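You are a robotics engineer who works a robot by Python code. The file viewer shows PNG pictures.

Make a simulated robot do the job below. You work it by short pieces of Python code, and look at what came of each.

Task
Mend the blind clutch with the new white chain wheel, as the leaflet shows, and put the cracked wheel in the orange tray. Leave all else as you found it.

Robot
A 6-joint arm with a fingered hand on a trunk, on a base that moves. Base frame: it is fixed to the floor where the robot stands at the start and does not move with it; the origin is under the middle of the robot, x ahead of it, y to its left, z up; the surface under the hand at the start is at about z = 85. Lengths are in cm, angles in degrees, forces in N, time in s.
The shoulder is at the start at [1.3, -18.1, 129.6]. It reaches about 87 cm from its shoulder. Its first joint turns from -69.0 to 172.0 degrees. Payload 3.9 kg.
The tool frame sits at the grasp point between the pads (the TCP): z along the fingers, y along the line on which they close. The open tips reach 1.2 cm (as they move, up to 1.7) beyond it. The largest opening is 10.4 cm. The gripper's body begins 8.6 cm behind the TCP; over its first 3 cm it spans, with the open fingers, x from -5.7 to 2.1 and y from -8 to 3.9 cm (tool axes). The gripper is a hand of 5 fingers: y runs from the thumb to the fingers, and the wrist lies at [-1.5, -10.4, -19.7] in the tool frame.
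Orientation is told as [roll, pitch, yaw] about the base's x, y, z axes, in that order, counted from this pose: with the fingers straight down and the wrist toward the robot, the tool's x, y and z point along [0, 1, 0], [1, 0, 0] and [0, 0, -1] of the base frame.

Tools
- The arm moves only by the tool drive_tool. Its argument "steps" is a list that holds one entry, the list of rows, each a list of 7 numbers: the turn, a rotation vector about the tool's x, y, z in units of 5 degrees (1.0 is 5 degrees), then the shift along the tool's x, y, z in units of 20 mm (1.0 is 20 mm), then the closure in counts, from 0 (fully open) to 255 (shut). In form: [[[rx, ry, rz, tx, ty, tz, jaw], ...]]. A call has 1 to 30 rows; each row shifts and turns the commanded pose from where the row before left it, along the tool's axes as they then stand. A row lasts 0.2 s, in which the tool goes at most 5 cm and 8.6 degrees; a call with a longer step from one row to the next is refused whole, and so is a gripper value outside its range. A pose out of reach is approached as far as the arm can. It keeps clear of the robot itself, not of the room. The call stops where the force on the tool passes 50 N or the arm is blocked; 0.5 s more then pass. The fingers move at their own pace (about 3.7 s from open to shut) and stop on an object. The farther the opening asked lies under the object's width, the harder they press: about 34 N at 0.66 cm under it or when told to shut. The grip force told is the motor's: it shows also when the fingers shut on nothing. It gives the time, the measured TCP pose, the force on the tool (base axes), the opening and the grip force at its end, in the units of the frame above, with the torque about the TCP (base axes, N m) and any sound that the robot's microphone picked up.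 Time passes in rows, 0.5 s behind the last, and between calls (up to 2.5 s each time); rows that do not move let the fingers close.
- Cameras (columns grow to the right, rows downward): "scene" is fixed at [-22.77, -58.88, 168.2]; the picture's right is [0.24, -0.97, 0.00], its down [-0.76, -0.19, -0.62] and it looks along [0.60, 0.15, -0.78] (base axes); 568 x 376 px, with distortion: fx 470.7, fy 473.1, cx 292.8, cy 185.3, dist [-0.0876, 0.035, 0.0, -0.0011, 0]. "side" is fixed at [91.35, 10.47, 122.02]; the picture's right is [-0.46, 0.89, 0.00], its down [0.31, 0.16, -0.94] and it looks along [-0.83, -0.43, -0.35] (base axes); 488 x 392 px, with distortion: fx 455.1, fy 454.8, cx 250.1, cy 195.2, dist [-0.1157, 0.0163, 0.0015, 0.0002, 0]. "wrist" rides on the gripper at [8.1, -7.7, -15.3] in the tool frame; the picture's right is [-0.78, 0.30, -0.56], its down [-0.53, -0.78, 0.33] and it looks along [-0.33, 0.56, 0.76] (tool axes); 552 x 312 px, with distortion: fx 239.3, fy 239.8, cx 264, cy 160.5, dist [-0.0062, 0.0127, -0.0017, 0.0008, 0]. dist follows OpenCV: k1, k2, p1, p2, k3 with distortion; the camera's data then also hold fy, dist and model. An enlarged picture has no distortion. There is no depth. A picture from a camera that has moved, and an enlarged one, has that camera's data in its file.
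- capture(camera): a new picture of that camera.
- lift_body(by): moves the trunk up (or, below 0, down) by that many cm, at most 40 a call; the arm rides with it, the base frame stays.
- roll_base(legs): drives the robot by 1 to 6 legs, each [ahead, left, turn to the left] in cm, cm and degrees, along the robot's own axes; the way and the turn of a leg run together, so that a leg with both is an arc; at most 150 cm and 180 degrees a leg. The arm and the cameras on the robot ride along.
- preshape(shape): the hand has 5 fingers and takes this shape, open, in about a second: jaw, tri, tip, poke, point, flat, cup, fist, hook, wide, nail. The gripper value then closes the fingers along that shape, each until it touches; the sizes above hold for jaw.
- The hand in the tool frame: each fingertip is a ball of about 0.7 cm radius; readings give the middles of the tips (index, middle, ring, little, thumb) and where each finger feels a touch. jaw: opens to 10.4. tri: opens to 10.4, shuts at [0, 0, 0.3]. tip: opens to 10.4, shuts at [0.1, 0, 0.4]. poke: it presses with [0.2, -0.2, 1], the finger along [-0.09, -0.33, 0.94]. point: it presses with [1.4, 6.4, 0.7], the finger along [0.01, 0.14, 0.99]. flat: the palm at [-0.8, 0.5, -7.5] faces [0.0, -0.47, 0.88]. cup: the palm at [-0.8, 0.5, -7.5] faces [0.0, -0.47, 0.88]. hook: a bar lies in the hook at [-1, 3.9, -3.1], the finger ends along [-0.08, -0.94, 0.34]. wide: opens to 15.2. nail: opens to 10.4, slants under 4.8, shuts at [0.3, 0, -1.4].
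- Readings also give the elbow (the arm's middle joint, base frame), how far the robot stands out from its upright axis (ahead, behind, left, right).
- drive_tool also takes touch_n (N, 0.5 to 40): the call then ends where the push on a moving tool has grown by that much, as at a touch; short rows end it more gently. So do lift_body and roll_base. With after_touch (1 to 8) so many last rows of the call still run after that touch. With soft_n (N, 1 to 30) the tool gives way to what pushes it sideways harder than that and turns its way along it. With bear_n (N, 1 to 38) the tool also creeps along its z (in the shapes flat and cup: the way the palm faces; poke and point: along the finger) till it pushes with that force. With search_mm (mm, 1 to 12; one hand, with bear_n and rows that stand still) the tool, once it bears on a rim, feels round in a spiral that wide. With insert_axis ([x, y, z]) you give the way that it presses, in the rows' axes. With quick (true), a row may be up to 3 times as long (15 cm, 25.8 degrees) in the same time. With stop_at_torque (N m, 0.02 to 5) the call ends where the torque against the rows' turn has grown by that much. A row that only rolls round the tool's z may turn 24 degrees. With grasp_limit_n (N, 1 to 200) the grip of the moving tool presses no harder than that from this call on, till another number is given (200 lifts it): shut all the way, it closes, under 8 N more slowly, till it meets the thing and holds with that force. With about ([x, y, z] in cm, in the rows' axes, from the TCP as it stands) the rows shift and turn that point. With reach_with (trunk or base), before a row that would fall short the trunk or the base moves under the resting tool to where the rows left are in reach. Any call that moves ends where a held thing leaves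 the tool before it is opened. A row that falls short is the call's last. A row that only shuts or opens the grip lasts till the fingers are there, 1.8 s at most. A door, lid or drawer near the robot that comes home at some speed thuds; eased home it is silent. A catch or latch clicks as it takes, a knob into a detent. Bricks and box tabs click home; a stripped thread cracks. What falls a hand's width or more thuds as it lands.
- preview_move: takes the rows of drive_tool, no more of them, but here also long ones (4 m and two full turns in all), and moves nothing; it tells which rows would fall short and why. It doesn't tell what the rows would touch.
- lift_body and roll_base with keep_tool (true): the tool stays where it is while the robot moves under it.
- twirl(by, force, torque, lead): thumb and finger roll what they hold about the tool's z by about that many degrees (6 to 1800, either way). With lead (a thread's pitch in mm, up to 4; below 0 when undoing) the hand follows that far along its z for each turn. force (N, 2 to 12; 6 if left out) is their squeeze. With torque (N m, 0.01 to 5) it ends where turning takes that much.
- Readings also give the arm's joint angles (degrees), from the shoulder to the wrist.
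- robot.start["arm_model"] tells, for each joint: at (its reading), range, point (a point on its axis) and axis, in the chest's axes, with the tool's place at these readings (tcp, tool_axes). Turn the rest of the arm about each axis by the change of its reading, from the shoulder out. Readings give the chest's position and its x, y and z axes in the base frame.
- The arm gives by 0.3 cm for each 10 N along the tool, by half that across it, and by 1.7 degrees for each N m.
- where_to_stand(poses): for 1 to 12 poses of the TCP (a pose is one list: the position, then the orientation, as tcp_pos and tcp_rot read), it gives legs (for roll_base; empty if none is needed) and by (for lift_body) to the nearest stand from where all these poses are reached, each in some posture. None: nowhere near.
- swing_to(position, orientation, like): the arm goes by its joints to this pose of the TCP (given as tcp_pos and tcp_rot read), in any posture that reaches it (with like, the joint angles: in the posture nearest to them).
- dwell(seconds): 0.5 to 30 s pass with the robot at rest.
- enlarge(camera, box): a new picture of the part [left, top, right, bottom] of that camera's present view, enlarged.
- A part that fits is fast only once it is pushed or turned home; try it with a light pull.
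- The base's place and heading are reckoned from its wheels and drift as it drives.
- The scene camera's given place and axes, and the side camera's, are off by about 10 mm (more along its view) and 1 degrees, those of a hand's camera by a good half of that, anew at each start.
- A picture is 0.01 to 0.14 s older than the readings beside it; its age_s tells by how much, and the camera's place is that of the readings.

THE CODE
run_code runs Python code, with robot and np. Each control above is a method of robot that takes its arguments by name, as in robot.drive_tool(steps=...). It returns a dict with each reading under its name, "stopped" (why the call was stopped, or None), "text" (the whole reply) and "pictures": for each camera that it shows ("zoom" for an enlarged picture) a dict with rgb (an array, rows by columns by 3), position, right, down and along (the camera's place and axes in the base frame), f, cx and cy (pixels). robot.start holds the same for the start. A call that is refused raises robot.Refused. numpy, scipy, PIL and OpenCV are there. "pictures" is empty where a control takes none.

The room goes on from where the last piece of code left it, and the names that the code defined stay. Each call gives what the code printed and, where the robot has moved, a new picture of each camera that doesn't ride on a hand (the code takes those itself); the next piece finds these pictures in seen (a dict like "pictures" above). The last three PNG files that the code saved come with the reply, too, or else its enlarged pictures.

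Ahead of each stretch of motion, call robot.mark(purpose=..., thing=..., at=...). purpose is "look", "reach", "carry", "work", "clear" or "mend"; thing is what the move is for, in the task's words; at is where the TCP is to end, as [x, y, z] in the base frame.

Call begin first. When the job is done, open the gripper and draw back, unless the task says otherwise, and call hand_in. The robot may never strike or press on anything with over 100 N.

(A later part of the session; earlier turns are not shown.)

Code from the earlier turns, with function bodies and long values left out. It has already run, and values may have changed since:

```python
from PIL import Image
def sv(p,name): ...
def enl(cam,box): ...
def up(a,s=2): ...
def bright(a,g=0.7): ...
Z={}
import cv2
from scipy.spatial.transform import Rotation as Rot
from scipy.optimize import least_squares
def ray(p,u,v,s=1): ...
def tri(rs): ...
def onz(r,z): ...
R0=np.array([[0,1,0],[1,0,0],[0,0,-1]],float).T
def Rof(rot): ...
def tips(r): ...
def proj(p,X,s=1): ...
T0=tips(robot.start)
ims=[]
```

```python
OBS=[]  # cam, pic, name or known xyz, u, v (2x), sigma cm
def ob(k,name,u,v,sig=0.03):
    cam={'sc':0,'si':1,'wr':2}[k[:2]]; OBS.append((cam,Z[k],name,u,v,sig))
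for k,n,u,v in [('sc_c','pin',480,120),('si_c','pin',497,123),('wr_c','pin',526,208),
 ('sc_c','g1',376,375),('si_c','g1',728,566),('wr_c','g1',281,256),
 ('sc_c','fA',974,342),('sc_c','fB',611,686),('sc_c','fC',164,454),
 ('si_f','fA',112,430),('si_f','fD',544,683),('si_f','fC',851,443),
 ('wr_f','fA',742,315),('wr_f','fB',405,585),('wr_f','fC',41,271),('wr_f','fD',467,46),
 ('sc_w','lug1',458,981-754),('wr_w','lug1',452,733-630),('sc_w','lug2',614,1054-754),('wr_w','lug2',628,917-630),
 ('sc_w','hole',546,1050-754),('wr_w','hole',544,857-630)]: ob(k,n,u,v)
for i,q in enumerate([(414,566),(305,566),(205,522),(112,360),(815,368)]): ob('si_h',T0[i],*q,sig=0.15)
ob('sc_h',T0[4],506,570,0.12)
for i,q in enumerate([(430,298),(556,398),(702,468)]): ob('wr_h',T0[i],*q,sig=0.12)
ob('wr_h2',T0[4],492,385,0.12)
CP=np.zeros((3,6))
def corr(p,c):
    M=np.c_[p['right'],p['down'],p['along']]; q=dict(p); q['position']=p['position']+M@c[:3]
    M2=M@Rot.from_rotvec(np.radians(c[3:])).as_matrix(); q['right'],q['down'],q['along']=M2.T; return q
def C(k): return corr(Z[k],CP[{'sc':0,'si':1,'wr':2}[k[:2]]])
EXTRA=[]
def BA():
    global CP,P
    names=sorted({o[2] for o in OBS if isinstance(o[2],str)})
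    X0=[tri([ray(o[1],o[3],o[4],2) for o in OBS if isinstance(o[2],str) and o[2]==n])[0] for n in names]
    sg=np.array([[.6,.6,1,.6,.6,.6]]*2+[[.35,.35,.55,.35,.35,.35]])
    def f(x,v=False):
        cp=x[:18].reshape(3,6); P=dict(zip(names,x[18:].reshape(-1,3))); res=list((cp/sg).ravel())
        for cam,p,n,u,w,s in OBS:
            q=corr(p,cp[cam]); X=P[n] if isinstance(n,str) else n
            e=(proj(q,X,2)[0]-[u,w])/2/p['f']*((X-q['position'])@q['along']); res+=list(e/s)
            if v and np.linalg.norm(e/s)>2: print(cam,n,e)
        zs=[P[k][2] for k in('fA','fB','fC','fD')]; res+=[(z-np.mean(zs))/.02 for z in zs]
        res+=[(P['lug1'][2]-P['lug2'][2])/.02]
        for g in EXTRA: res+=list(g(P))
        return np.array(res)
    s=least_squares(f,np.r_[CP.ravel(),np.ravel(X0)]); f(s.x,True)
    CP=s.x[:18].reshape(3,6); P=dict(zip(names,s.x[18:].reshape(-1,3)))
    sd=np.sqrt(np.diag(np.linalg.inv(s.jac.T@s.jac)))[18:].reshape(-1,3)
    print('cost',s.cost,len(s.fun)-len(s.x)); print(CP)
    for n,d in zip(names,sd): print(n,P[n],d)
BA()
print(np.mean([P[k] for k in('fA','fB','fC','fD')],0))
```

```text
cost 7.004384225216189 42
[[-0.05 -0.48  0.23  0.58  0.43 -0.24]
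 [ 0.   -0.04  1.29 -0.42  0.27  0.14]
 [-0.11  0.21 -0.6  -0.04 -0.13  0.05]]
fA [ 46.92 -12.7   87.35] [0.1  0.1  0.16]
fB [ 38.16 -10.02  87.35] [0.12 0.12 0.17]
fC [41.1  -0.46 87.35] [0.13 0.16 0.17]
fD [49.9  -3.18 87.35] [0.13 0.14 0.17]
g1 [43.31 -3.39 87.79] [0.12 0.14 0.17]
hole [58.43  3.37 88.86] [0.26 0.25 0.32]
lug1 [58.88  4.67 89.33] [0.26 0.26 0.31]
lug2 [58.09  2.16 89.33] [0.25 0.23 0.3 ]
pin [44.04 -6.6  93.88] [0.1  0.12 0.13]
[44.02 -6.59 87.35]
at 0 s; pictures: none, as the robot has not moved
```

```python
AX=P['pin'][:2].copy()
def rad(p,u,v,ax):
    o,d=ray(p,u,v,2); n=d[:2]/np.linalg.norm(d[:2]); w=ax-o[:2]; return n[0]*w[1]-n[1]*w[0]
def oncyl(p,u,v,ax,r):
    o,d=ray(p,u,v,2); w=o[:2]-ax; a=d[:2]@d[:2]; b=w@d[:2]; t=(-b-np.sqrt(b*b-a*(w@w-r*r)))/a; X=o+t*d
    return round(X[2],2), round(np.degrees(np.arctan2(*(X[:2]-ax)[::-1])),1)
p=C('si_c')
for q in [(388,128),(606,128),(358,230),(630,230),(352,500),(607,500),(275,540),(683,540)]: print(q,rad(p,*q,AX))
for n,q,r in [('nut top',(497,180),1.43),('nut bot',(497,271),1.43),('drum top',(497,296),1.8),('line',(497,478),1.8),('drum bot',(497,521),1.8),('hub bot',(490,597),1.75),('flange',(490,646),2.8),('notch',(562,490),1.8),('notch',(607,465),1.8),('rib',(470,316),2.05),('rib',(609,294),2.05),('ribbot',(465,465),2.05),('guard',(500,682),3.4),('guardbot',(500,740),3.4)]: print(n,oncyl(p,*q,AX,r))
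p=C('sc_c')
for n,q,r in [('notch',(601,365),1.8),('notch',(638,333),1.8),('rib',(478,277),2.05),('rib',(591,238),2.05)]: print(n,oncyl(p,*q,AX,r))
# board height
def zat(p,u,v,xy):
    o,d=ray(p,u,v,2); t=(xy-o[:2])@d[:2]/(d[:2]@d[:2]); return (o+t*d)[2]
print('board',zat(C('si_f'),542,722,P['fD'][:2]),zat(C('si_f'),849,481,P['fC'][:2]),zat(C('sc_c'),622,717,P['fB'][:2]))
p=C('sc_w'); W=P['hole'][:2]
for q in [(409,1060),(684,1040),(352,1150),(787,1100)]: print(q,rad(p,q[0],q[1]-754,W))
for n,q,r in [('hubtop',(570,1140),1.75),('hubbot',(590,1204),1.75),('fl',(600,1266),2.85),('bot',(615,1318),2.85)]: print(n,oncyl(p,q[0],q[1]-754,W,r))
p=C('si_t')
for z in (89.2,89.5):
  print([onz(ray(p,u,v-784,2),z) for u,v in [(75,1118),(572,925),(900,1108),(385,1358)]])
print(onz(ray(p,405,1492-784,2),86.5))
p=C('sc_t'); print([onz(ray(p,u,v,2),89.4) for u,v in [(385,180),(698,315),(478,570)]])
```

```text
(388, 128) -1.358320829203116
(606, 128) 1.385395303414171
(358, 230) -1.693031802166761
(630, 230) 1.7623821937373574
(352, 500) -1.6466059987544739
(607, 500) 1.6789185445206076
(275, 540) -2.6454851505967003
(683, 540) 2.6910535389298733
nut top (np.float64(93.9), np.float64(21.6))
nut bot (np.float64(92.6), np.float64(23.8))
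drum top (np.float64(92.47), np.float64(23.4))
line (np.float64(89.8), np.float64(27.0))
drum bot (np.float64(89.16), np.float64(27.8))
hub bot (np.float64(87.97), np.float64(26.7))
flange (np.float64(87.99), np.float64(24.6))
notch (np.float64(89.48), np.float64(55.6))
notch (np.float64(89.44), np.float64(84.3))
rib (np.float64(92.3), np.float64(14.0))
rib (np.float64(92.36), np.float64(66.8))
ribbot (np.float64(90.13), np.float64(14.6))
guard (np.float64(87.89), np.float64(26.1))
guardbot (np.float64(87.02), np.float64(26.8))
notch (np.float64(89.52), np.float64(-123.4))
notch (np.float64(89.54), np.float64(-95.3))
rib (np.float64(92.33), np.float64(-165.4))
rib (np.float64(92.35), np.float64(-110.5))
board 86.56203850915401 86.5388382077889 86.56961401363526
(409, 1060) -1.6040222116409026
(684, 1040) 1.6232433176369625
(352, 1150) -2.6101822291379193
(787, 1100) 2.6044465841089846
hubtop (np.float64(88.82), np.float64(-144.9))
hubbot (np.float64(87.78), np.float64(-145.5))
fl (np.float64(87.7), np.float64(-146.8))
bot (np.float64(86.85), np.float64(-147.4))
[array([ 51.67, -35.77,  89.2 ]), array([ 41.34, -32.56,  89.2 ]), array([ 44.42, -22.46,  89.2 ]), array([ 54.97, -25.47,  89.2 ])]
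[array([ 52.03, -35.34,  89.5 ]), array([ 41.79, -32.16,  89.5 ]), array([ 44.84, -22.16,  89.5 ]), array([ 55.29, -25.14,  89.5 ])]
[ 54.86 -25.48  86.5 ]
[array([ 55.3, -25.3,  89.4]), array([ 52.29, -35.52,  89.4 ]), array([ 41.74, -32.42,  89.4 ])]
at 0 s; pictures: none, as the robot has not moved
```

```python
AM=robot.start['arm_model']
def FK(q,r=robot.start):
    p=np.array(AM['tcp']); R=np.array(AM['tool_axes']).T
    for i in range(6,-1,-1):
        a=np.array(AM['axis'][i]); c=np.array(AM['point'][i]); M=Rot.from_rotvec(a*np.radians(q[i]-AM['at'][i])).as_matrix()
        p=c+M@(p-c); R=M@R
    Cx=np.array(r['chest axes']).T; return np.array(r['chest position'])+Cx@p, Cx@R
print(FK(AM['at']))
def IK(pos,rot,q0=None,dz=0):
    q0=np.array(AM['at'] if q0 is None else q0)
    def f(q):
        p,R=FK(q); return np.r_[p+[0,0,dz]-pos,20*Rot.from_matrix(R@Rof(rot).T).as_rotvec(),q[2]]
    s=least_squares(f,q0); return s.x.round(0),round(s.cost,3)
for yaw in (-20,0,10,40):
    print('yaw',yaw)
    for pos in ([44,-6.6,100],[44,-6.6,94],[44,-6.6,89],[47.5,4.5,87.7],[54.5,-10,89],[58.5,3.4,88.6],[48.5,-28.7,89],[48.5,-28.7,98]):
        print(pos,*IK(pos,[0,0,yaw]))
Image.fromarray(up(bright(enl('scene',[325,145,355,170])['rgb']))).save('a.png')
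```

```text
(array([ 46.21, -20.96, 107.36]), array([[ 0.,  1., -0.],
       [ 1., -0., -0.],
       [-0., -0., -1.]]))
yaw -20
[44, -6.6, 100] [   8.  -30.   -0.  129. -218.   94. -183.] 0.0
[44, -6.6, 94] [   3.  -25.    0.  124. -212.   86. -177.] 0.0
[44, -6.6, 89] [   0.  -21.   -0.  118. -209.   79. -172.] 0.0
[47.5, 4.5, 87.7] [   5.  -38.   -0.  101. -228.   67. -166.] 0.0
[54.5, -10, 89] [  20.   -8.   -0.   96. -199.   80. -163.] 0.0
[58.5, 3.4, 88.6] [  30.  -24.    0.   75. -218.   72. -153.] 0.0
[48.5, -28.7, 89] [  10.   30.   -0.  103. -165.   78. -154.] 0.0
[48.5, -28.7, 98] [  18.   35.   -0.  111. -159.   92. -152.] 0.0
yaw 0
[44, -6.6, 100] [  12.  -14.    0.  128. -192.  101. -188.] 0.0
[44, -6.6, 94] [   6.  -12.   -0.  122. -190.   90. -186.] 0.0
[44, -6.6, 89] [   2.  -10.   -0.  117. -188.   81. -185.] 0.0
[47.5, 4.5, 87.7] [   5.  -31.    0.  102. -208.   69. -187.] 0.0
[54.5, -10, 89] [  20.   -1.    0.   94. -181.   77. -180.] 0.0
[58.5, 3.4, 88.6] [  29.  -19.   -0.   77. -200.   69. -175.] 0.0
[48.5, -28.7, 89] [  10.   35.    0.   98. -147.   69. -175.] 0.0
[48.5, -28.7, 98] [  17.   40.    0.  105. -142.   81. -170.] 0.0
yaw 10
[44, -6.6, 100] [  14.   -7.    0.  125. -180.  102. -191.] 0.0
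[44, -6.6, 94] [   7.   -6.    0.  120. -179.   91. -191.] 0.0
[44, -6.6, 89] [   3.   -5.   -0.  115. -178.   81. -191.] 0.0
[47.5, 4.5, 87.7] [   7.  -26.    0.  102. -198.   71. -196.] 0.0
[54.5, -10, 89] [  21.    2.   -0.   92. -172.   75. -190.] 0.0
[58.5, 3.4, 88.6] [  29.  -16.    0.   76. -191.   68. -186.] 0.0
[48.5, -28.7, 89] [  10.   36.    0.   94. -138.   66. -188.] 0.0
[48.5, -28.7, 98] [  17.   42.   -0.  102. -134.   78. -181.] 0.0
yaw 40
[44, -6.6, 100] [  19.    5.   -0.  115. -152.  102. -207.] 0.0
[44, -6.6, 94] [  13.    4.   -0.  110. -153.   92. -211.] 0.0
[44, -6.6, 89] [   9.    4.    0.  105. -153.   83. -215.] 0.0
[47.5, 4.5, 87.7] [  13.  -16.   -0.   94. -172.   78. -220.] 0.0
[54.5, -10, 89] [  26.    7.    0.   80. -149.   77. -221.] 0.0
[58.5, 3.4, 88.6] [  34.  -10.    0.   65. -166.   69. -218.] 0.0
[48.5, -28.7, 89] [  16.   36.   -0.   81. -118.   72. -228.] 0.0
[48.5, -28.7, 98] [  21.   41.    0.   89. -116.   81. -219.] 0.0
at 0 s; pictures: a.png
```

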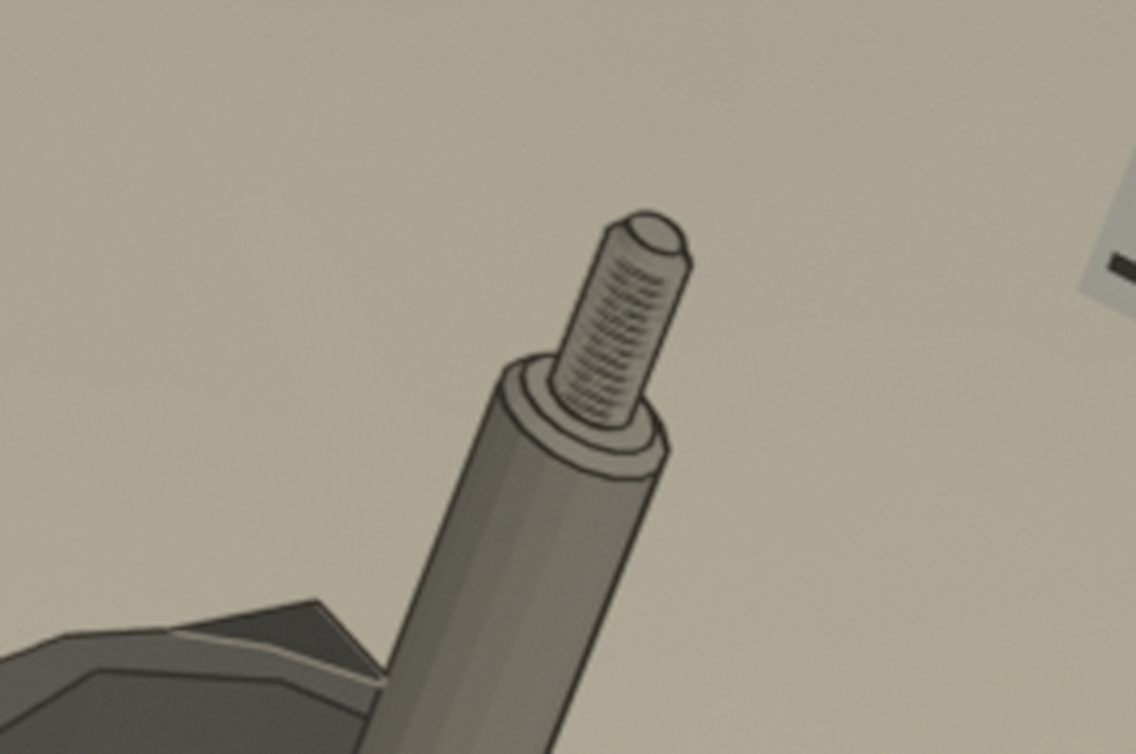

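```python
def rowto(p0,R_0,p1,R_1,j):
    return list(np.degrees(Rot.from_matrix(R_0.T@R_1).as_rotvec())/5)+list(R_0.T@(np.array(p1)-p0)/2)+[j]
p0=np.array(robot.start['tcp_pos']); Rs=Rof(robot.start['tcp_rot'])
for yaw in (-20,40):
    print(robot.preview_move(steps=[[rowto(p0,Rs,[44,-6.6,99],Rof([0,0,yaw]),0)]])['text'])
    poses=[list(q)+[0,0,yaw] for q in ([44,-6.6,100],[44,-6.6,89],[47.5,4.5,87.7],[54.5,-10,89],[58.5,3.4,88.6],[48.5,-28.7,89],[48.5,-28.7,98])]
    print(robot.where_to_stand(poses=poses)['text'])
for yaw in (-20,10,40,70,100):
    print('yaw',yaw)
    for pos in ([44,-6.6,100],[44,-6.6,89],[47.5,4.5,87.7],[54.5,-10,89],[58.5,3.4,88.6],[48.5,-28.7,89],[48.5,-28.7,98]):
        print(pos,*IK(pos,[0,0,yaw],[13,4,0,110,27,-92,-31]),*IK(pos,[0,0,yaw],[13,4,0,110,-153,92,149]))
```

```text
would fall short: row 1 (row 1: joint 4 at its end (1 is at the shoulder); short by 12.5 cm and 15.0 degrees; no clear posture reaches the last pose from here; it does with the base 0.0 cm ahead and 20.0 to the left; it does with the tool turned by [27.0, 13.0, 0.0] degrees about the base axes; with reach_with the robot looks for a place from which the rows are in reach)
fingertips at the last pose, as now bent (base frame): [[49.8, -7.9, 98.8], [49.3, -9.5, 98.7], [48.7, -11.1, 99.1], [48.0, -12.4, 101.0], [38.6, -4.4, 98.9]]
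legs: [[-7.5, 15.0, 0.0]]
by: -10.0
would fall short: row 1 (row 1: joint 6 at its end (1 is at the shoulder); short by 13.3 cm and 31.0 degrees; another posture of the arm reaches the last pose; with reach_with the robot looks for a place from which the rows are in reach)
fingertips at the last pose, as now bent (base frame): [[48.2, -2.3, 98.8], [49.4, -3.5, 98.7], [50.5, -4.8, 99.1], [51.3, -6.1, 101.0], [39.6, -10.2, 98.9]]
legs: [[0.0, 7.5, 0.0]]
by: -10.0
yaw -20
[44, -6.6, 100] [ 10. -52.  -0. 111. -58. -75.   2.] 0.0 [   8.  -30.   -0.  129. -218.   94.  177.] 0.0
[44, -6.6, 89] [  1. -42.  -0. 102. -51. -63.  13.] 0.0 [   0.  -21.    0.  118. -209.   79.  188.] 0.0
[47.5, 4.5, 87.7] [  7. -48.   0.  80. -67. -57.  33.] 0.0 [   5.  -38.   -0.  101. -228.   67.  194.] 0.0
[54.5, -10, 89] [ 20. -25.   0.  84. -38. -70.  23.] 0.0 [  20.   -8.    0.   96. -199.   80.  197.] 0.0
[58.5, 3.4, 88.6] [ 32. -34.   0.  56. -53. -63.  44.] 0.0 [  30.  -24.   -0.   75. -218.   72.  207.] 0.0
[48.5, -28.7, 89] [ 10.   5.   0. 105.  -8. -80.  20.] 0.0 [  10.   30.    0.  103. -165.   78.  206.] 0.0
[48.5, -28.7, 98] [ 18.   6.  -0. 114.  -7. -96.  17.] 0.0 [  18.   35.   -0.  111. -159.   92.  208.] 0.0
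yaw 10
[44, -6.6, 100] [ 14. -42.   0. 119. -32. -91. -27.] 0.0 [  14.   -7.    0.  125. -180.  102.  169.] 0.0
[44, -6.6, 89] [  3. -34.  -0. 110. -23. -75. -21.] 0.0 [   3.   -5.   -0.  115. -178.   81.  169.] 0.0
[47.5, 4.5, 87.7] [  7. -45.  -0.  90. -38. -60. -11.] 0.0 [   7.  -26.    0.  102. -198.   71.  164.] 0.0
[54.5, -10, 89] [ 21. -18.   0.  91. -12. -75. -10.] 0.0 [  21.    2.   -0.   92. -172.   75.  170.] 0.0
[58.5, 3.4, 88.6] [ 30. -31.   0.  67. -28. -62.   2.] 0.0 [  29.  -16.    0.   76. -191.   68.  174.] 0.0
[48.5, -28.7, 89] [  9.  17.   0. 107.  21. -78.  -4.] 0.0 [  10.   36.    0.   94. -138.   66.  172.] 0.0
[48.5, -28.7, 98] [ 16.  20.  -0. 116.  25. -93.   1.] 0.0 [  17.   42.   -0.  102. -134.   78.  179.] 0.0
yaw 40
[44, -6.6, 100] [  19.  -27.   -0.  120.   -4. -109.  -40.] 0.0 [  19.    5.    0.  115. -152.  102.  153.] 0.0
[44, -6.6, 89] [  9. -22.   0. 111.   2. -91. -42.] 0.0 [   9.    4.    0.  105. -153.   83.  145.] 0.0
[47.5, 4.5, 87.7] [ 13. -36.   0.  93. -13. -77. -41.] 0.0 [  13.  -16.   -0.   94. -172.   78.  140.] 0.0
[54.5, -10, 89] [ 25. -10.   0.  90.  13. -85. -36.] 0.0 [  26.    7.    0.   80. -149.   77.  139.] 0.0
[58.5, 3.4, 88.6] [ 34. -24.   0.  68.  -2. -71. -32.] 0.0 [  34.  -10.    0.   65. -166.   69.  142.] 0.0
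[48.5, -28.7, 89] [ 14.  25.  -0. 101.  47. -82. -32.] 0.0 [  16.   36.    0.   81. -118.   72.  132.] 0.0
[48.5, -28.7, 98] [ 19.  30.  -0. 110.  52. -92. -22.] 0.0 [  21.   41.   -0.   89. -116.   81.  141.] 0.0
yaw 70
[44, -6.6, 100] [  25.  -15.    0.  115.   23. -122.  -50.] 0.0 [  26.    7.    0.  101. -136.  107.  129.] 0.0
[44, -6.6, 89] [  16.  -13.   -0.  105.   22. -105.  -59.] 0.0 [  17.    6.    0.   92. -139.   93.  117.] 0.0
[47.5, 4.5, 87.7] [ 22. -28.  -0.  88.   7. -93. -62.] 0.0 [  22.  -10.    0.   81. -156.   87.  115.] 0.0
[54.5, -10, 89] [ 33.  -4.  -0.  79.  31. -96. -61.] 0.0 [  35.    8.   -0.   63. -138.   87.  108.] 0.0
[58.5, 3.4, 88.6] [ 44. -18.  -0.  56.  18. -81. -59.] 0.0 [  45.   -6.    0.   45. -150.   75.  109.] 0.0
[48.5, -28.7, 89] [ 24.  25.  -0.  88.  60. -96. -62.] 0.0 [  26.   32.   -0.   65. -115.   89.   98.] 0.0
[48.5, -28.7, 98] [  29.   30.    0.   97.   66. -104.  -51.] 0.0 [  31.   36.   -0.   74. -112.   97.  108.] 0.0
yaw 100
[44, -6.6, 100] [  32.  -11.    0.  105.   38. -132.  -66.] 0.0 [  33.    5.    0.   87. -133.  120.  102.] 0.0
[44, -6.6, 89] [  24.  -10.    0.   94.   31. -118.  -81.] 0.0 [  25.    5.    0.   78. -138.  107.   89.] 0.0
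[47.5, 4.5, 87.7] [  32.  -23.   -0.   74.   18. -105.  -83.] 0.0 [  33.   -9.   -0.   64. -151.   98.   89.] 0.0
[54.5, -10, 89] [  45.   -3.   -0.   59.   36. -106.  -88.] 0.0 [  47.    7.   -0.   42. -139.   98.   77.] 0.0
[58.5, 3.4, 88.6] [ 66. -15.  -0.  16.  31. -80. -91.] 0.126 [  66.   -6.   -0.    4. -144.   74.   74.] 0.436
[48.5, -28.7, 89] [  36.   20.    0.   71.   56. -114.  -92.] 0.0 [  38.   27.    0.   49. -125.  106.   67.] 0.0
[48.5, -28.7, 98] [  39.   23.    0.   82.   65. -123.  -79.] 0.0 [  42.   30.   -0.   59. -120.  116.   77.] 0.0
at 0 s; pictures: scene, side
```

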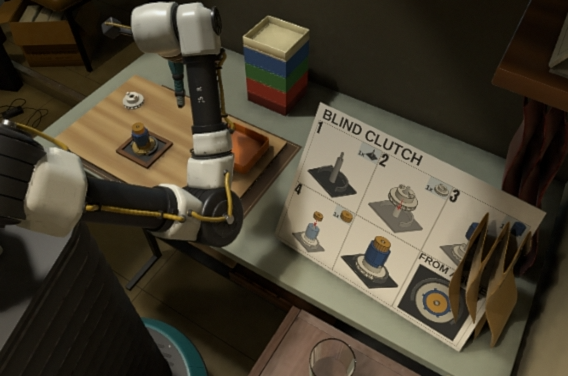

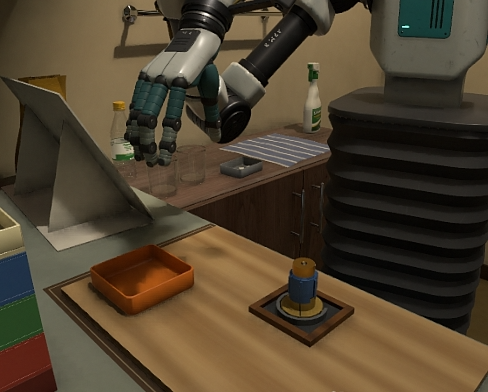

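```python
RG=np.array(AM['range']); idx=[0,1,3,4,5,6]
def marg(q): return np.min(np.minimum(q-RG[:,0],RG[:,1]-q)[idx])
for dx,dy,dz in [(0,20,0),(0,25,0),(0,30,0),(0,35,0),(5,30,0),(0,30,-10)]:
    print(dx,dy,dz)
    for pos,yaws in (([44,-6.6,99],[-20]),([44,-6.6,94],[-20]),([44,-6.6,89],[-20]),([47.5,4.5,87.7],[-20,-10]),([54.5,-10,89],[-20]),([58.5,3.4,88.6],[-20,-10,-5]),([48.5,-28.7,89],[-20]),([48.5,-28.7,98],[-20])):
        for yaw in yaws:
            q,c=IK(np.array(pos)-[dx,dy,dz],[0,0,yaw]); print('  ',pos,yaw,q,c,marg(q))
```

```text
0 20 0
   [44, -6.6, 99] -20 [  13.   37.   -0.  121. -157.   97. -146.] 0.0 7.0
   [44, -6.6, 94] -20 [   7.   34.    0.  118. -162.   89. -148.] 0.0 2.0
   [44, -6.6, 89] -20 [   3.   31.   -0.  113. -166.   81. -150.] 0.0 -2.0
   [47.5, 4.5, 87.7] -20 [   8.    3.    0.  111. -190.   83. -161.] 0.0 -26.0
   [47.5, 4.5, 87.7] -10 [   8.    7.    0.  109. -180.   80. -169.] 0.0 -16.0
   [54.5, -10, 89] -20 [  20.   26.    0.   89. -167.   74. -161.] 0.0 -3.0
   [58.5, 3.4, 88.6] -20 [  26.    3.    0.   86. -189.   77. -161.] 0.0 -25.0
   [58.5, 3.4, 88.6] -10 [  26.    6.   -0.   85. -180.   74. -171.] 0.0 -16.0
   [58.5, 3.4, 88.6] -5 [  26.    8.   -0.   84. -175.   73. -176.] 0.0 -11.0
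   [48.5, -28.7, 89] -20 [  10.   53.    0.   77. -135.   55. -169.] 0.0 3.0
   [48.5, -28.7, 98] -20 [  13.   62.    0.   84. -129.   64. -164.] 0.0 8.0
0 25 0
   [44, -6.6, 99] -20 [  11.   50.   -0.  117. -147.   87. -143.] 0.0 17.0
   [44, -6.6, 94] -20 [   6.   46.    0.  114. -152.   81. -145.] 0.0 12.0
   [44, -6.6, 89] -20 [   2.   41.    0.  109. -157.   74. -147.] 0.0 7.0
   [47.5, 4.5, 87.7] -20 [   8.   14.   -0.  109. -180.   82. -158.] 0.0 -16.0
   [47.5, 4.5, 87.7] -10 [   8.   18.    0.  107. -170.   78. -165.] 0.0 -6.0
   [54.5, -10, 89] -20 [  21.   32.    0.   84. -160.   70. -163.] 0.0 4.0
   [58.5, 3.4, 88.6] -20 [  27.   11.    0.   84. -181.   75. -162.] 0.0 -17.0
   [58.5, 3.4, 88.6] -10 [  26.   13.    0.   83. -172.   72. -172.] 0.0 -8.0
   [58.5, 3.4, 88.6] -5 [  26.   15.    0.   82. -168.   71. -177.] 0.0 -5.0
   [48.5, -28.7, 89] -20 [ -71.  136.    0.   67. -134.   -4.  -72.] 0.0 -5.0
   [48.5, -28.7, 98] -20 [  15.   63.   -0.   75. -124.   60. -173.] 0.0 -1.0
0 30 0
   [44, -6.6, 99] -20 [   7.   61.   -0.  111. -138.   77. -142.] 0.0 26.0
   [44, -6.6, 94] -20 [   3.   55.    0.  108. -144.   72. -144.] 0.0 20.0
   [44, -6.6, 89] -20 [   0.   50.    0.  103. -149.   67. -147.] 0.0 15.0
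   [47.5, 4.5, 87.7] -20 [   8.   24.    0.  106. -170.   79. -155.] 0.0 -6.0
   [47.5, 4.5, 87.7] -10 [   8.   27.   -0.  104. -162.   74. -164.] 0.0 2.0
   [54.5, -10, 89] -20 [  21.   37.   -0.   78. -153.   65. -166.] 0.0 6.0
   [58.5, 3.4, 88.6] -20 [  27.   18.   -0.   82. -174.   73. -163.] 0.0 -10.0
   [58.5, 3.4, 88.6] -10 [  27.   20.    0.   80. -165.   70. -174.] 0.0 -2.0
   [58.5, 3.4, 88.6] -5 [  27.   21.   -0.   78. -161.   68. -179.] 0.0 -7.0
   [48.5, -28.7, 89] -20 [  18.   55.    0.   53. -121.   49. -192.] 0.0 -20.0
   [48.5, -28.7, 98] -20 [ -54.  114.    0.   69.  -26.   12. -205.] 0.0 -33.0
0 35 0
   [44, -6.6, 99] -20 [   3.   70.    0.  104. -130.   66. -143.] 0.0 29.0
   [44, -6.6, 94] -20 [   0.   63.    0.  101. -136.   63. -146.] 0.0 26.0
   [44, -6.6, 89] -20 [  -1.   57.    0.   97. -141.   59. -150.] 0.0 22.0
   [47.5, 4.5, 87.7] -20 [   8.   33.   -0.  102. -162.   74. -153.] 0.0 2.0
   [47.5, 4.5, 87.7] -10 [   7.   36.   -0.  100. -153.   69. -163.] 0.0 9.0
   [54.5, -10, 89] -20 [  23.   42.    0.   70. -147.   60. -172.] 0.0 0.0
   [58.5, 3.4, 88.6] -20 [  27.   24.    0.   78. -167.   70. -165.] 0.0 -3.0
   [58.5, 3.4, 88.6] -10 [  27.   26.    0.   75. -158.   66. -176.] 0.0 -4.0
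   [58.5, 3.4, 88.6] -5 [  28.   27.   -0.   73. -154.   65. -183.] 0.0 -11.0
   [48.5, -28.7, 89] -20 [  28.   54.   -0.   36. -117.   48. -209.] 0.0 -37.0
   [48.5, -28.7, 98] -20 [  28.   61.    0.   49. -118.   58. -198.] 0.0 -26.0
5 30 0
   [44, -6.6, 99] -20 [  -8.   82.    0.  119. -132.   63. -123.] 0.0 25.0
   [44, -6.6, 94] -20 [ -10.   71.   -0.  116. -140.   64. -128.] 0.0 24.0
   [44, -6.6, 89] -20 [ -11.   61.    0.  112. -147.   62. -134.] 0.0 17.0
   [47.5, 4.5, 87.7] -20 [  -0.   29.    0.  116. -168.   80. -149.] 0.0 -4.0
   [47.5, 4.5, 87.7] -10 [  -1.   33.    0.  113. -159.   74. -157.] 0.0 5.0
   [54.5, -10, 89] -20 [  11.   44.    0.   89. -148.   65. -159.] 0.0 13.0
   [58.5, 3.4, 88.6] -20 [  18.   21.   -0.   94. -171.   77. -159.] 0.0 -7.0
   [58.5, 3.4, 88.6] -10 [  18.   24.   -0.   92. -163.   73. -169.] 0.0 1.0
   [58.5, 3.4, 88.6] -5 [  18.   25.    0.   90. -158.   71. -175.] 0.0 -3.0
   [48.5, -28.7, 89] -20 [   2.   64.   -0.   64. -111.   43. -185.] 0.0 -13.0
   [48.5, -28.7, 98] -20 [  -5.   79.   -0.   72. -101.   45. -176.] 0.0 -4.0
0 30 -10
   [44, -6.6, 99] -20 [  20.   66.   -0.  113. -129.   89. -142.] 0.0 26.0
   [44, -6.6, 94] -20 [  13.   64.   -0.  113. -133.   82. -141.] 0.0 31.0
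   [44, -6.6, 89] -20 [   7.   61.   -0.  111. -138.   77. -142.] 0.0 26.0
   [47.5, 4.5, 87.7] -20 [  17.   29.    0.  115. -164.   95. -153.] 0.0 0.0
   [47.5, 4.5, 87.7] -10 [  16.   33.   -0.  113. -156.   90. -160.] 0.0 8.0
   [54.5, -10, 89] -20 [  28.   43.    0.   87. -149.   79. -164.] 0.0 8.0
   [58.5, 3.4, 88.6] -20 [  33.   20.    0.   91. -172.   88. -163.] 0.0 -8.0
   [58.5, 3.4, 88.6] -10 [  33.   23.   -0.   89. -163.   85. -172.] 0.0 0.0
   [58.5, 3.4, 88.6] -5 [  33.   24.   -0.   87. -159.   83. -177.] 0.0 -5.0
   [48.5, -28.7, 89] -20 [ -51.  113.    0.   68.  -31.   14. -201.] 0.0 -29.0
   [48.5, -28.7, 98] -20 [ -32.  111.   -0.   68.  -55.   30. -184.] 0.0 -12.0
at 0 s; pictures: none, as the robot has not moved
```

```python
poses=[[44,-6.6,100,0,0,40],[44,-6.6,89,0,0,40],[52,-16.5,87.7,0,0,40],[56,-9,89,0,0,40],[58.5,3.4,88.6,0,0,60],[58.5,3.4,97,0,0,60],[44,-6.6,98,0,0,60],[44,-6.6,89,0,0,60],[48.5,-28.7,89,0,0,40],[48.5,-28.7,98,0,0,40]]
print(robot.where_to_stand(poses=poses)['text'])
for q in poses: print(q,robot.where_to_stand(poses=[q])['text'].replace('\n',' '),IK(q[:3],q[3:],[13,4,0,110,-153,92,149])[0])
p=corr(robot.start['pictures']['scene'],CP[0])
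for q in [(54,137),(135,76),(297,147),(170,192),(245,98),(286,115)]: print(q,onz(ray(p,*q),86.55))
p=corr(robot.start['pictures']['side'],CP[1]); print(proj(p,[[52,-16.5,86.55],[56,-9,86.55],[58.5,3.4,88.6]]))
```

```text
legs: [[7.5, 0.0, 0.0]]
by: 0.0
[44, -6.6, 100, 0, 0, 40] legs: [] by: 0.0 [  19.    5.    0.  115. -152.  102.  153.]
[44, -6.6, 89, 0, 0, 40] legs: [] by: 0.0 [   9.    4.    0.  105. -153.   83.  145.]
[52, -16.5, 87.7, 0, 0, 40] legs: [] by: 0.0 [  21.   17.   -0.   82. -139.   75.  137.]
[56, -9, 89, 0, 0, 40] legs: [] by: 0.0 [  28.    6.    0.   76. -151.   76.  139.]
[58.5, 3.4, 88.6, 0, 0, 60] legs: [[7.5, 0.0, 0.0]] by: 0.0 [  41.   -7.    0.   53. -154.   73.  120.]
[58.5, 3.4, 97, 0, 0, 60] legs: [[7.5, 0.0, 0.0]] by: 0.0 [  44.   -8.   -0.   63. -156.   85.  127.]
[44, -6.6, 98, 0, 0, 60] legs: [] by: 0.0 [  21.    7.    0.  105. -141.  102.  135.]
[44, -6.6, 89, 0, 0, 60] legs: [] by: 0.0 [  14.    6.   -0.   97. -142.   89.  126.]
[48.5, -28.7, 89, 0, 0, 40] legs: [] by: 0.0 [  16.   36.    0.   81. -118.   72.  132.]
[48.5, -28.7, 98, 0, 0, 40] legs: [] by: 0.0 [  21.   41.   -0.   89. -116.   81.  141.]
(54, 137) [42.14 17.3  86.55]
(135, 76) [68.71  8.17 86.55]
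(297, 147) [ 53.49 -41.71  86.55]
(170, 192) [ 33.35 -17.69  86.55]
(245, 98) [ 67.26 -24.33  86.55]
(286, 115) [ 63.62 -36.39  86.55]
[[202.39 324.78]
 [240.4  364.25]
 [345.01 405.1 ]]
at 0 s; pictures: scene, side
```

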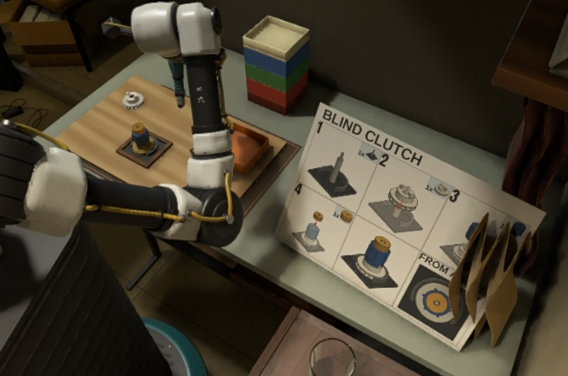

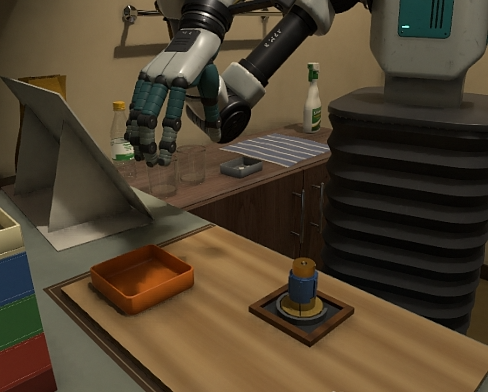

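```python
for yaw in (20,30,40,50,70,80):
    print(yaw,robot.where_to_stand(poses=[[58.5,3.4,88.6,0,0,yaw],[58.5,3.4,94,0,0,yaw]])['text'].replace('\n',' '))
poses=np.array([[44,-6.6,100,0,0,40],[44,-6.6,89,0,0,40],[52,-16.5,87.7,0,0,40],[56,-9,89,0,0,40],[58.5,3.4,88.6,0,0,40],[58.5,3.4,97,0,0,40],[48.5,-28.7,89,0,0,40],[48.5,-28.7,98,0,0,40]])
for dx,dy in [(0,8),(0,10),(0,12),(0,15),(2,12),(3,10)]:
    ps=poses-[dx,dy,0,0,0,0]
    print(dx,dy,robot.where_to_stand(poses=ps.tolist())['text'].replace('\n',' '))
    for q in ps: 
        a,c=IK(q[:3],q[3:],[13,4,0,110,-153,92,149]); print('   ',a,c,marg(a))
Image.fromarray(up(bright(enl('scene',[0,110,330,376])['rgb'],.5))).save('a.png')
Image.fromarray(up(bright(robot.start['pictures']['side']['rgb'],.6))).save('b.png')
```

```text
20 legs: [[7.5, 15.0, 0.0]] by: 0.0
30 legs: [[0.0, 0.0, 15.0]] by: 0.0
40 legs: [[0.0, 0.0, 15.0]] by: 0.0
50 legs: [[7.5, 0.0, 0.0]] by: 0.0
70 legs: [] by: -20.0
80 legs: [[7.5, 0.0, 0.0]] by: -10.0
0 8 legs: [] by: -10.0
    [  19.   24.   -0.  111. -134.   94.  157.] 0.0 15.0
    [   9.   20.    0.  102. -138.   79.  146.] 0.0 26.0
    [  22.   27.   -0.   76. -128.   73.  131.] 0.0 36.0
    [  29.   16.    0.   73. -140.   75.  134.] 0.0 24.0
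    [  33.   -0.    0.   68. -156.   72.  138.] 0.0 8.0
    [  37.   -0.   -0.   77. -157.   85.  144.] 0.0 7.0
    [  17.   43.   -0.   69. -109.   70.  121.] 0.0 45.0
    [  22.   49.    0.   78. -106.   78.  131.] 0.0 37.0
0 10 legs: [] by: -10.0
    [  19.   28.   -0.  110. -130.   92.  157.] 0.0 15.0
    [   8.   23.   -0.  101. -135.   77.  146.] 0.0 26.0
    [  22.   29.   -0.   73. -125.   72.  129.] 0.0 39.0
    [  29.   18.   -0.   71. -137.   75.  133.] 0.0 27.0
    [  33.    2.   -0.   68. -154.   72.  138.] 0.0 10.0
    [  37.    3.   -0.   77. -154.   85.  143.] 0.0 10.0
    [  18.   44.   -0.   66. -107.   70.  118.] 0.0 45.0
    [  22.   50.    0.   75. -104.   78.  128.] 0.0 37.0
0 12 legs: [] by: -10.0
    [  18.   32.   -0.  109. -126.   89.  157.] 0.0 15.0
    [   8.   27.    0.  100. -131.   76.  145.] 0.0 27.0
    [  22.   31.   -0.   71. -122.   72.  127.] 0.0 42.0
    [  29.   20.    0.   70. -135.   74.  131.] 0.0 29.0
    [  33.    5.    0.   68. -151.   73.  137.] 0.0 13.0
    [  37.    5.   -0.   77. -152.   85.  143.] 0.0 12.0
    [  20.   45.    0.   62. -105.   71.  114.] 0.0 44.0
    [  23.   51.   -0.   71. -103.   78.  124.] 0.0 37.0
0 15 legs: [] by: -10.0
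    [  17.   38.    0.  106. -121.   86.  155.] 0.0 17.0
    [   8.   32.    0.   97. -126.   73.  143.] 0.0 29.0
    [  23.   34.   -0.   67. -119.   71.  123.] 0.0 44.0
    [  30.   24.   -0.   67. -131.   74.  129.] 0.0 33.0
    [  33.    8.   -0.   67. -147.   73.  135.] 0.0 17.0
    [  37.    9.    0.   76. -148.   85.  142.] 0.0 16.0
    [  22.   46.   -0.   56. -103.   72.  109.] 0.0 43.0
    [  25.   52.   -0.   65. -101.   79.  119.] 0.0 36.0
2 12 legs: [] by: -10.0
    [  15.   35.   -0.  113. -124.   88.  159.] 0.0 13.0
    [   5.   29.    0.  103. -130.   75.  147.] 0.0 25.0
    [  18.   33.    0.   76. -120.   71.  129.] 0.0 43.0
    [  25.   22.    0.   75. -133.   75.  134.] 0.0 31.0
    [  29.    5.    0.   74. -151.   75.  138.] 0.0 13.0
    [  34.    6.    0.   83. -151.   87.  144.] 0.0 13.0
    [  14.   48.    0.   67. -101.   69.  116.] 0.0 46.0
    [-50. 117.   0.  89.   6.  25.  79.] 0.0 16.0
3 10 legs: [] by: 0.0
    [  14.   32.   -0.  116. -127.   91.  161.] 0.0 11.0
    [   3.   26.   -0.  107. -133.   76.  148.] 0.0 24.0
    [  16.   32.   -0.   81. -122.   71.  132.] 0.0 40.0
    [  23.   20.    0.   79. -136.   76.  136.] 0.0 28.0
    [  27.    3.   -0.   77. -154.   76.  139.] 0.0 10.0
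    [  33.    3.    0.   86. -154.   88.  145.] 0.0 10.0
    [  11.   48.    0.   73. -102.   67.  120.] 0.0 48.0
    [ 14.  56.  -0.  81. -98.  73. 130.] 0.0 42.0
at 0 s; pictures: scene, side, a.png, b.png
```

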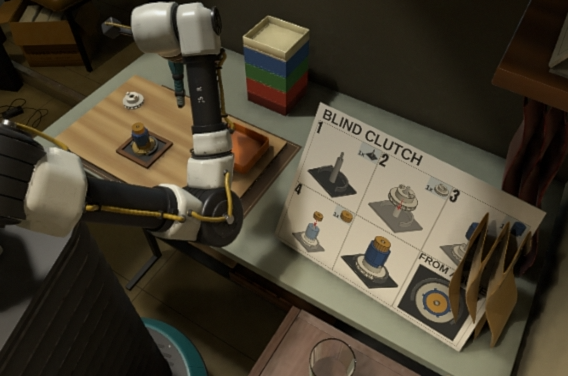

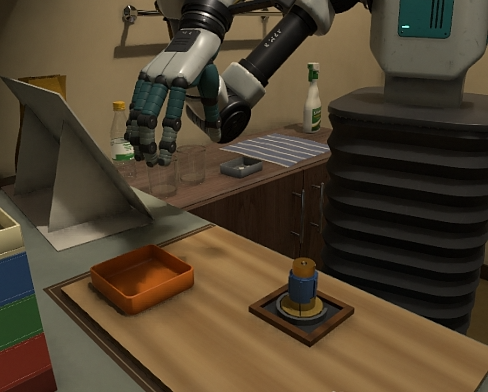

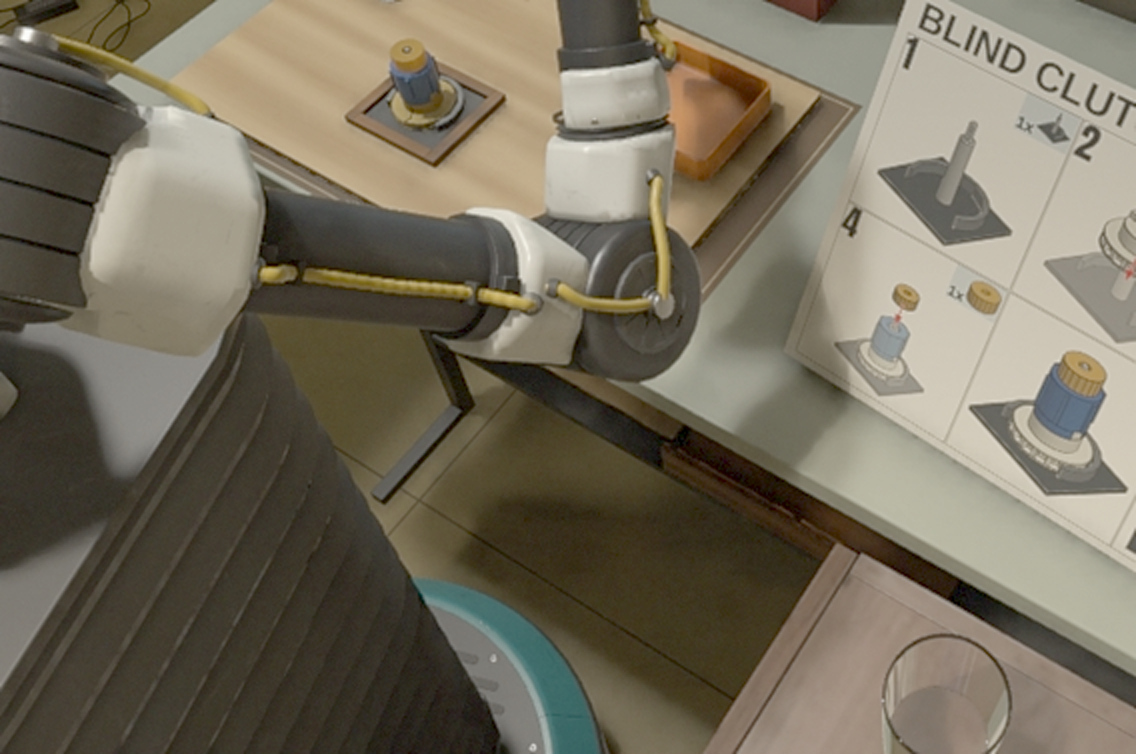

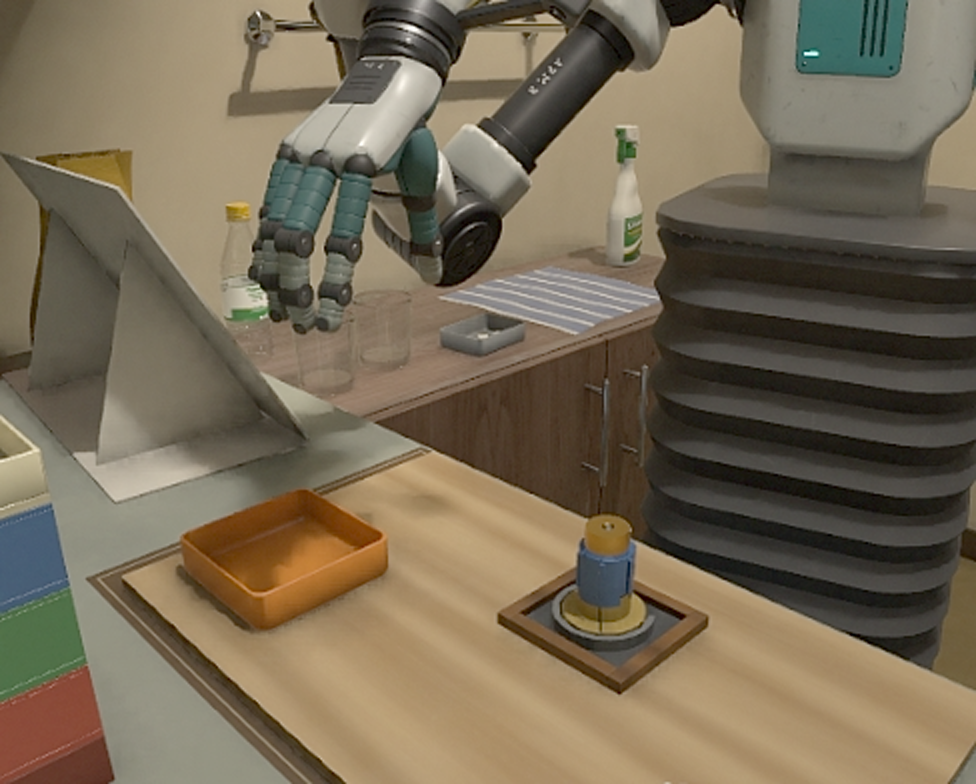

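```python
q1,_=IK([44,-6.6,101],[0,0,40],[13,4,0,110,-153,92,149]); q0=np.array(AM['at'])
pts=np.array(robot.start['fingertips']+[[8.1,-7.7,-15.3]])
for t in np.linspace(0,1,13):
    p,R=FK(q0+(q1-q0)*t); X=p+pts@R.T; print(round(t,2),p,X[np.argmin(X[:,2])])
```

```text
0.0 [ 46.21 -20.96 107.36] [ 52.06 -22.08 107.01]
0.08 [ 47.01 -18.21 107.37] [ 51.61 -22.69 106.13]
0.17 [ 48.21 -16.11 107.75] [ 50.95 -21.31 104.89]
0.25 [ 49.57 -14.82 108.23] [ 50.28 -19.53 103.76]
0.33 [ 50.81 -14.33 108.5 ] [ 49.72 -17.45 102.87]
0.42 [ 51.66 -14.45 108.35] [ 49.37 -15.2  102.27]
0.5 [ 51.92 -14.85 107.64] [ 50.18 -14.34 101.96]
0.58 [ 51.5  -15.13 106.43] [ 49.65 -14.1  101.06]
0.67 [ 50.43 -14.93 104.9 ] [ 48.74 -11.83 100.33]
0.75 [ 48.89 -13.99 103.33] [ 48.1   -9.34 100.  ]
0.83 [ 47.16 -12.23 102.  ] [ 47.84  -6.85 100.04]
0.92 [ 45.54  -9.75 101.18] [ 47.96  -4.58 100.34]
1.0 [ 44.33  -6.81 101.  ] [ 49.55  -3.94 100.67]
at 0 s; pictures: none, as the robot has not moved
```

```python
robot.mark(purpose='reach',thing='nut of the blind clutch',at=[44.0,-6.6,93.7])
r=robot.preshape(shape='tip'); print(r['fingertips'])
r=robot.swing_to(position=[44.0,-6.6,100.0],orientation=[0,0,40],like=[19,5,0,115,-152,102,153]); print(r['text']); L=r
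```

```text
[[0.16, 5.82, 0.3], [-0.92, -0.37, -4.16], [-2.52, -0.76, -5.13], [-3.73, -0.81, -5.51], [-0.04, -5.93, 0.24]]
clock: 9.6
tcp_pos: [44.08, -6.61, 100.0]
tcp_rot: [-0.1, 0.1, 39.9]
ft_force: [-0.3, -0.2, 0.3]
moment: [-0.02, -0.02, 0.02]
width: 10.42
gripper_force: 0.1
shape: tip
fingertips: [[0.14, 5.86, 0.19], [-0.89, -0.36, -4.71], [-2.46, -0.67, -5.51], [-3.67, -0.77, -6.12], [-0.03, -5.99, 0.18]]
joint angles: [19.5, 4.5, 0.0, 115.1, -152.3, 102.0, 153.4]
elbow: [14.87, -20.58, 99.55]
trunk travel left (down, up): [-39.8, 5.9]
robot x, y, heading: [0.56, 0.18, 0.0]
stands out: [49.7, 28.4, 28.4, 28.4]
chest position: [-2.55, -0.21, 129.56]
chest axes: [[0.9999, 0.0, -0.011], [0.0, 1.0, 0.0019], [0.011, -0.0019, 0.9999]]
at 10 s; pictures: scene, side
```

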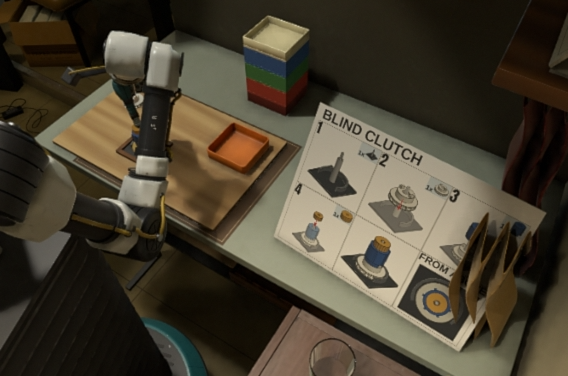

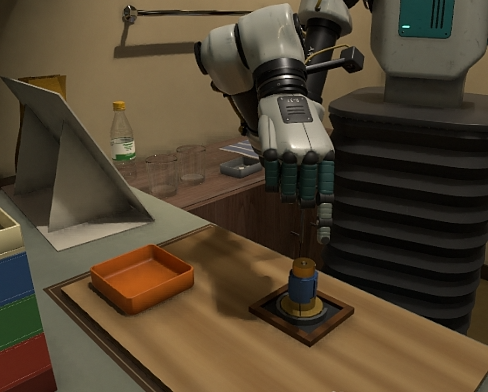

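```python
def prev(wps):
    p=np.array(L['tcp_pos']); R=Rof(L['tcp_rot']); rows=[]
    for w in wps:
        R1=Rof([0,0,w[3]]); rows.append(rowto(p,R,w[:3],R1,0)); p=np.array(w[:3],float); R=R1
    print(robot.preview_move(steps=[rows])['text'])
prev([[44,-6.6,89,40],[44,-6.6,99,40],[52,-16.5,87.7,40],[56,-9,89,40],[48.5,-28.7,98,40],[48.5,-28.7,89,40]])
for y in (45,50,60,70): print(y); prev([[58.5,3.4,97,y],[58.5,3.4,88.6,y],[58.5,3.4,97,y],[44,-6.6,98,y],[44,-6.6,89,y]])
r=robot.capture(camera='wrist'); Z['wr_1']=r['pictures']['wrist']; Image.fromarray(up(Z['wr_1']['rgb'])).save('a.png')
def around(cam,X,half):
    p=robot.capture(camera=cam)['pictures'][cam]; p=corr(p,CP[['scene','side','wrist'].index(cam)]); u,v=proj(p,X)[0]; h=half*p['f']/((np.array(X)-p['position'])@p['along'])
    H,Wd=p['rgb'].shape[:2]
    return enl(cam,[int(max(0,u-h)),int(max(0,v-h)),int(min(Wd,u+h)),int(min(H,v+h))])
Z['wr_1f']=around('wrist',[44,-6.6,88.5],6); Image.fromarray(up(bright(Z['wr_1f']['rgb']))).save('b.png')
Z['si_1']=around('side',[44,-6.6,98],6); Image.fromarray(up(bright(Z['si_1']['rgb']))).save('c.png')
for n in P: print(n,proj(C('wr_1f'),P[n],2))
print(proj(C('si_1'),tips(L),2))
```

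```text
every row is in reach
fingertips at the last pose, as now bent (base frame): [[52.8, -24.9, 88.8], [48.7, -29.6, 93.6], [49.5, -31.0, 94.4], [50.2, -31.9, 95.0], [43.9, -32.5, 88.7]]
45
every row is in reach
fingertips at the last pose, as now bent (base frame): [[48.0, -2.4, 88.8], [44.3, -7.5, 93.7], [45.2, -8.8, 94.5], [45.9, -9.7, 95.1], [39.7, -10.8, 88.8]]
50
every row is in reach
fingertips at the last pose, as now bent (base frame): [[47.6, -2.1, 88.8], [44.4, -7.5, 93.7], [45.4, -8.7, 94.5], [46.2, -9.5, 95.1], [40.1, -11.2, 88.8]]
60
every row is in reach
fingertips at the last pose, as now bent (base frame): [[46.7, -1.5, 88.8], [44.5, -7.4, 93.7], [45.7, -8.4, 94.5], [46.6, -9.1, 95.1], [40.9, -11.8, 88.8]]
70
every row is in reach
fingertips at the last pose, as now bent (base frame): [[45.8, -1.1, 88.8], [44.6, -7.3, 93.7], [46.0, -8.1, 94.5], [47.0, -8.6, 95.1], [41.9, -12.2, 88.8]]
fA [[771.6  545.45]]
fB [[307.76 661.46]]
fC [[273.1   87.16]]
fD [[704.73  75.02]]
g1 [[446.63 184.6 ]]
hole [[ 896.7  -275.45]]
lug1 [[ 898.92 -331.01]]
lug2 [[ 916.88 -239.07]]
pin [[685.4  271.49]]
[[ 641.36  460.85]
 [ 440.52  -17.53]
 [ 333.88  -68.36]
 [ 253.3  -104.72]
 [ 371.31  146.66]]
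at 10 s; pictures: scene, side, a.png, b.png, c.png
```

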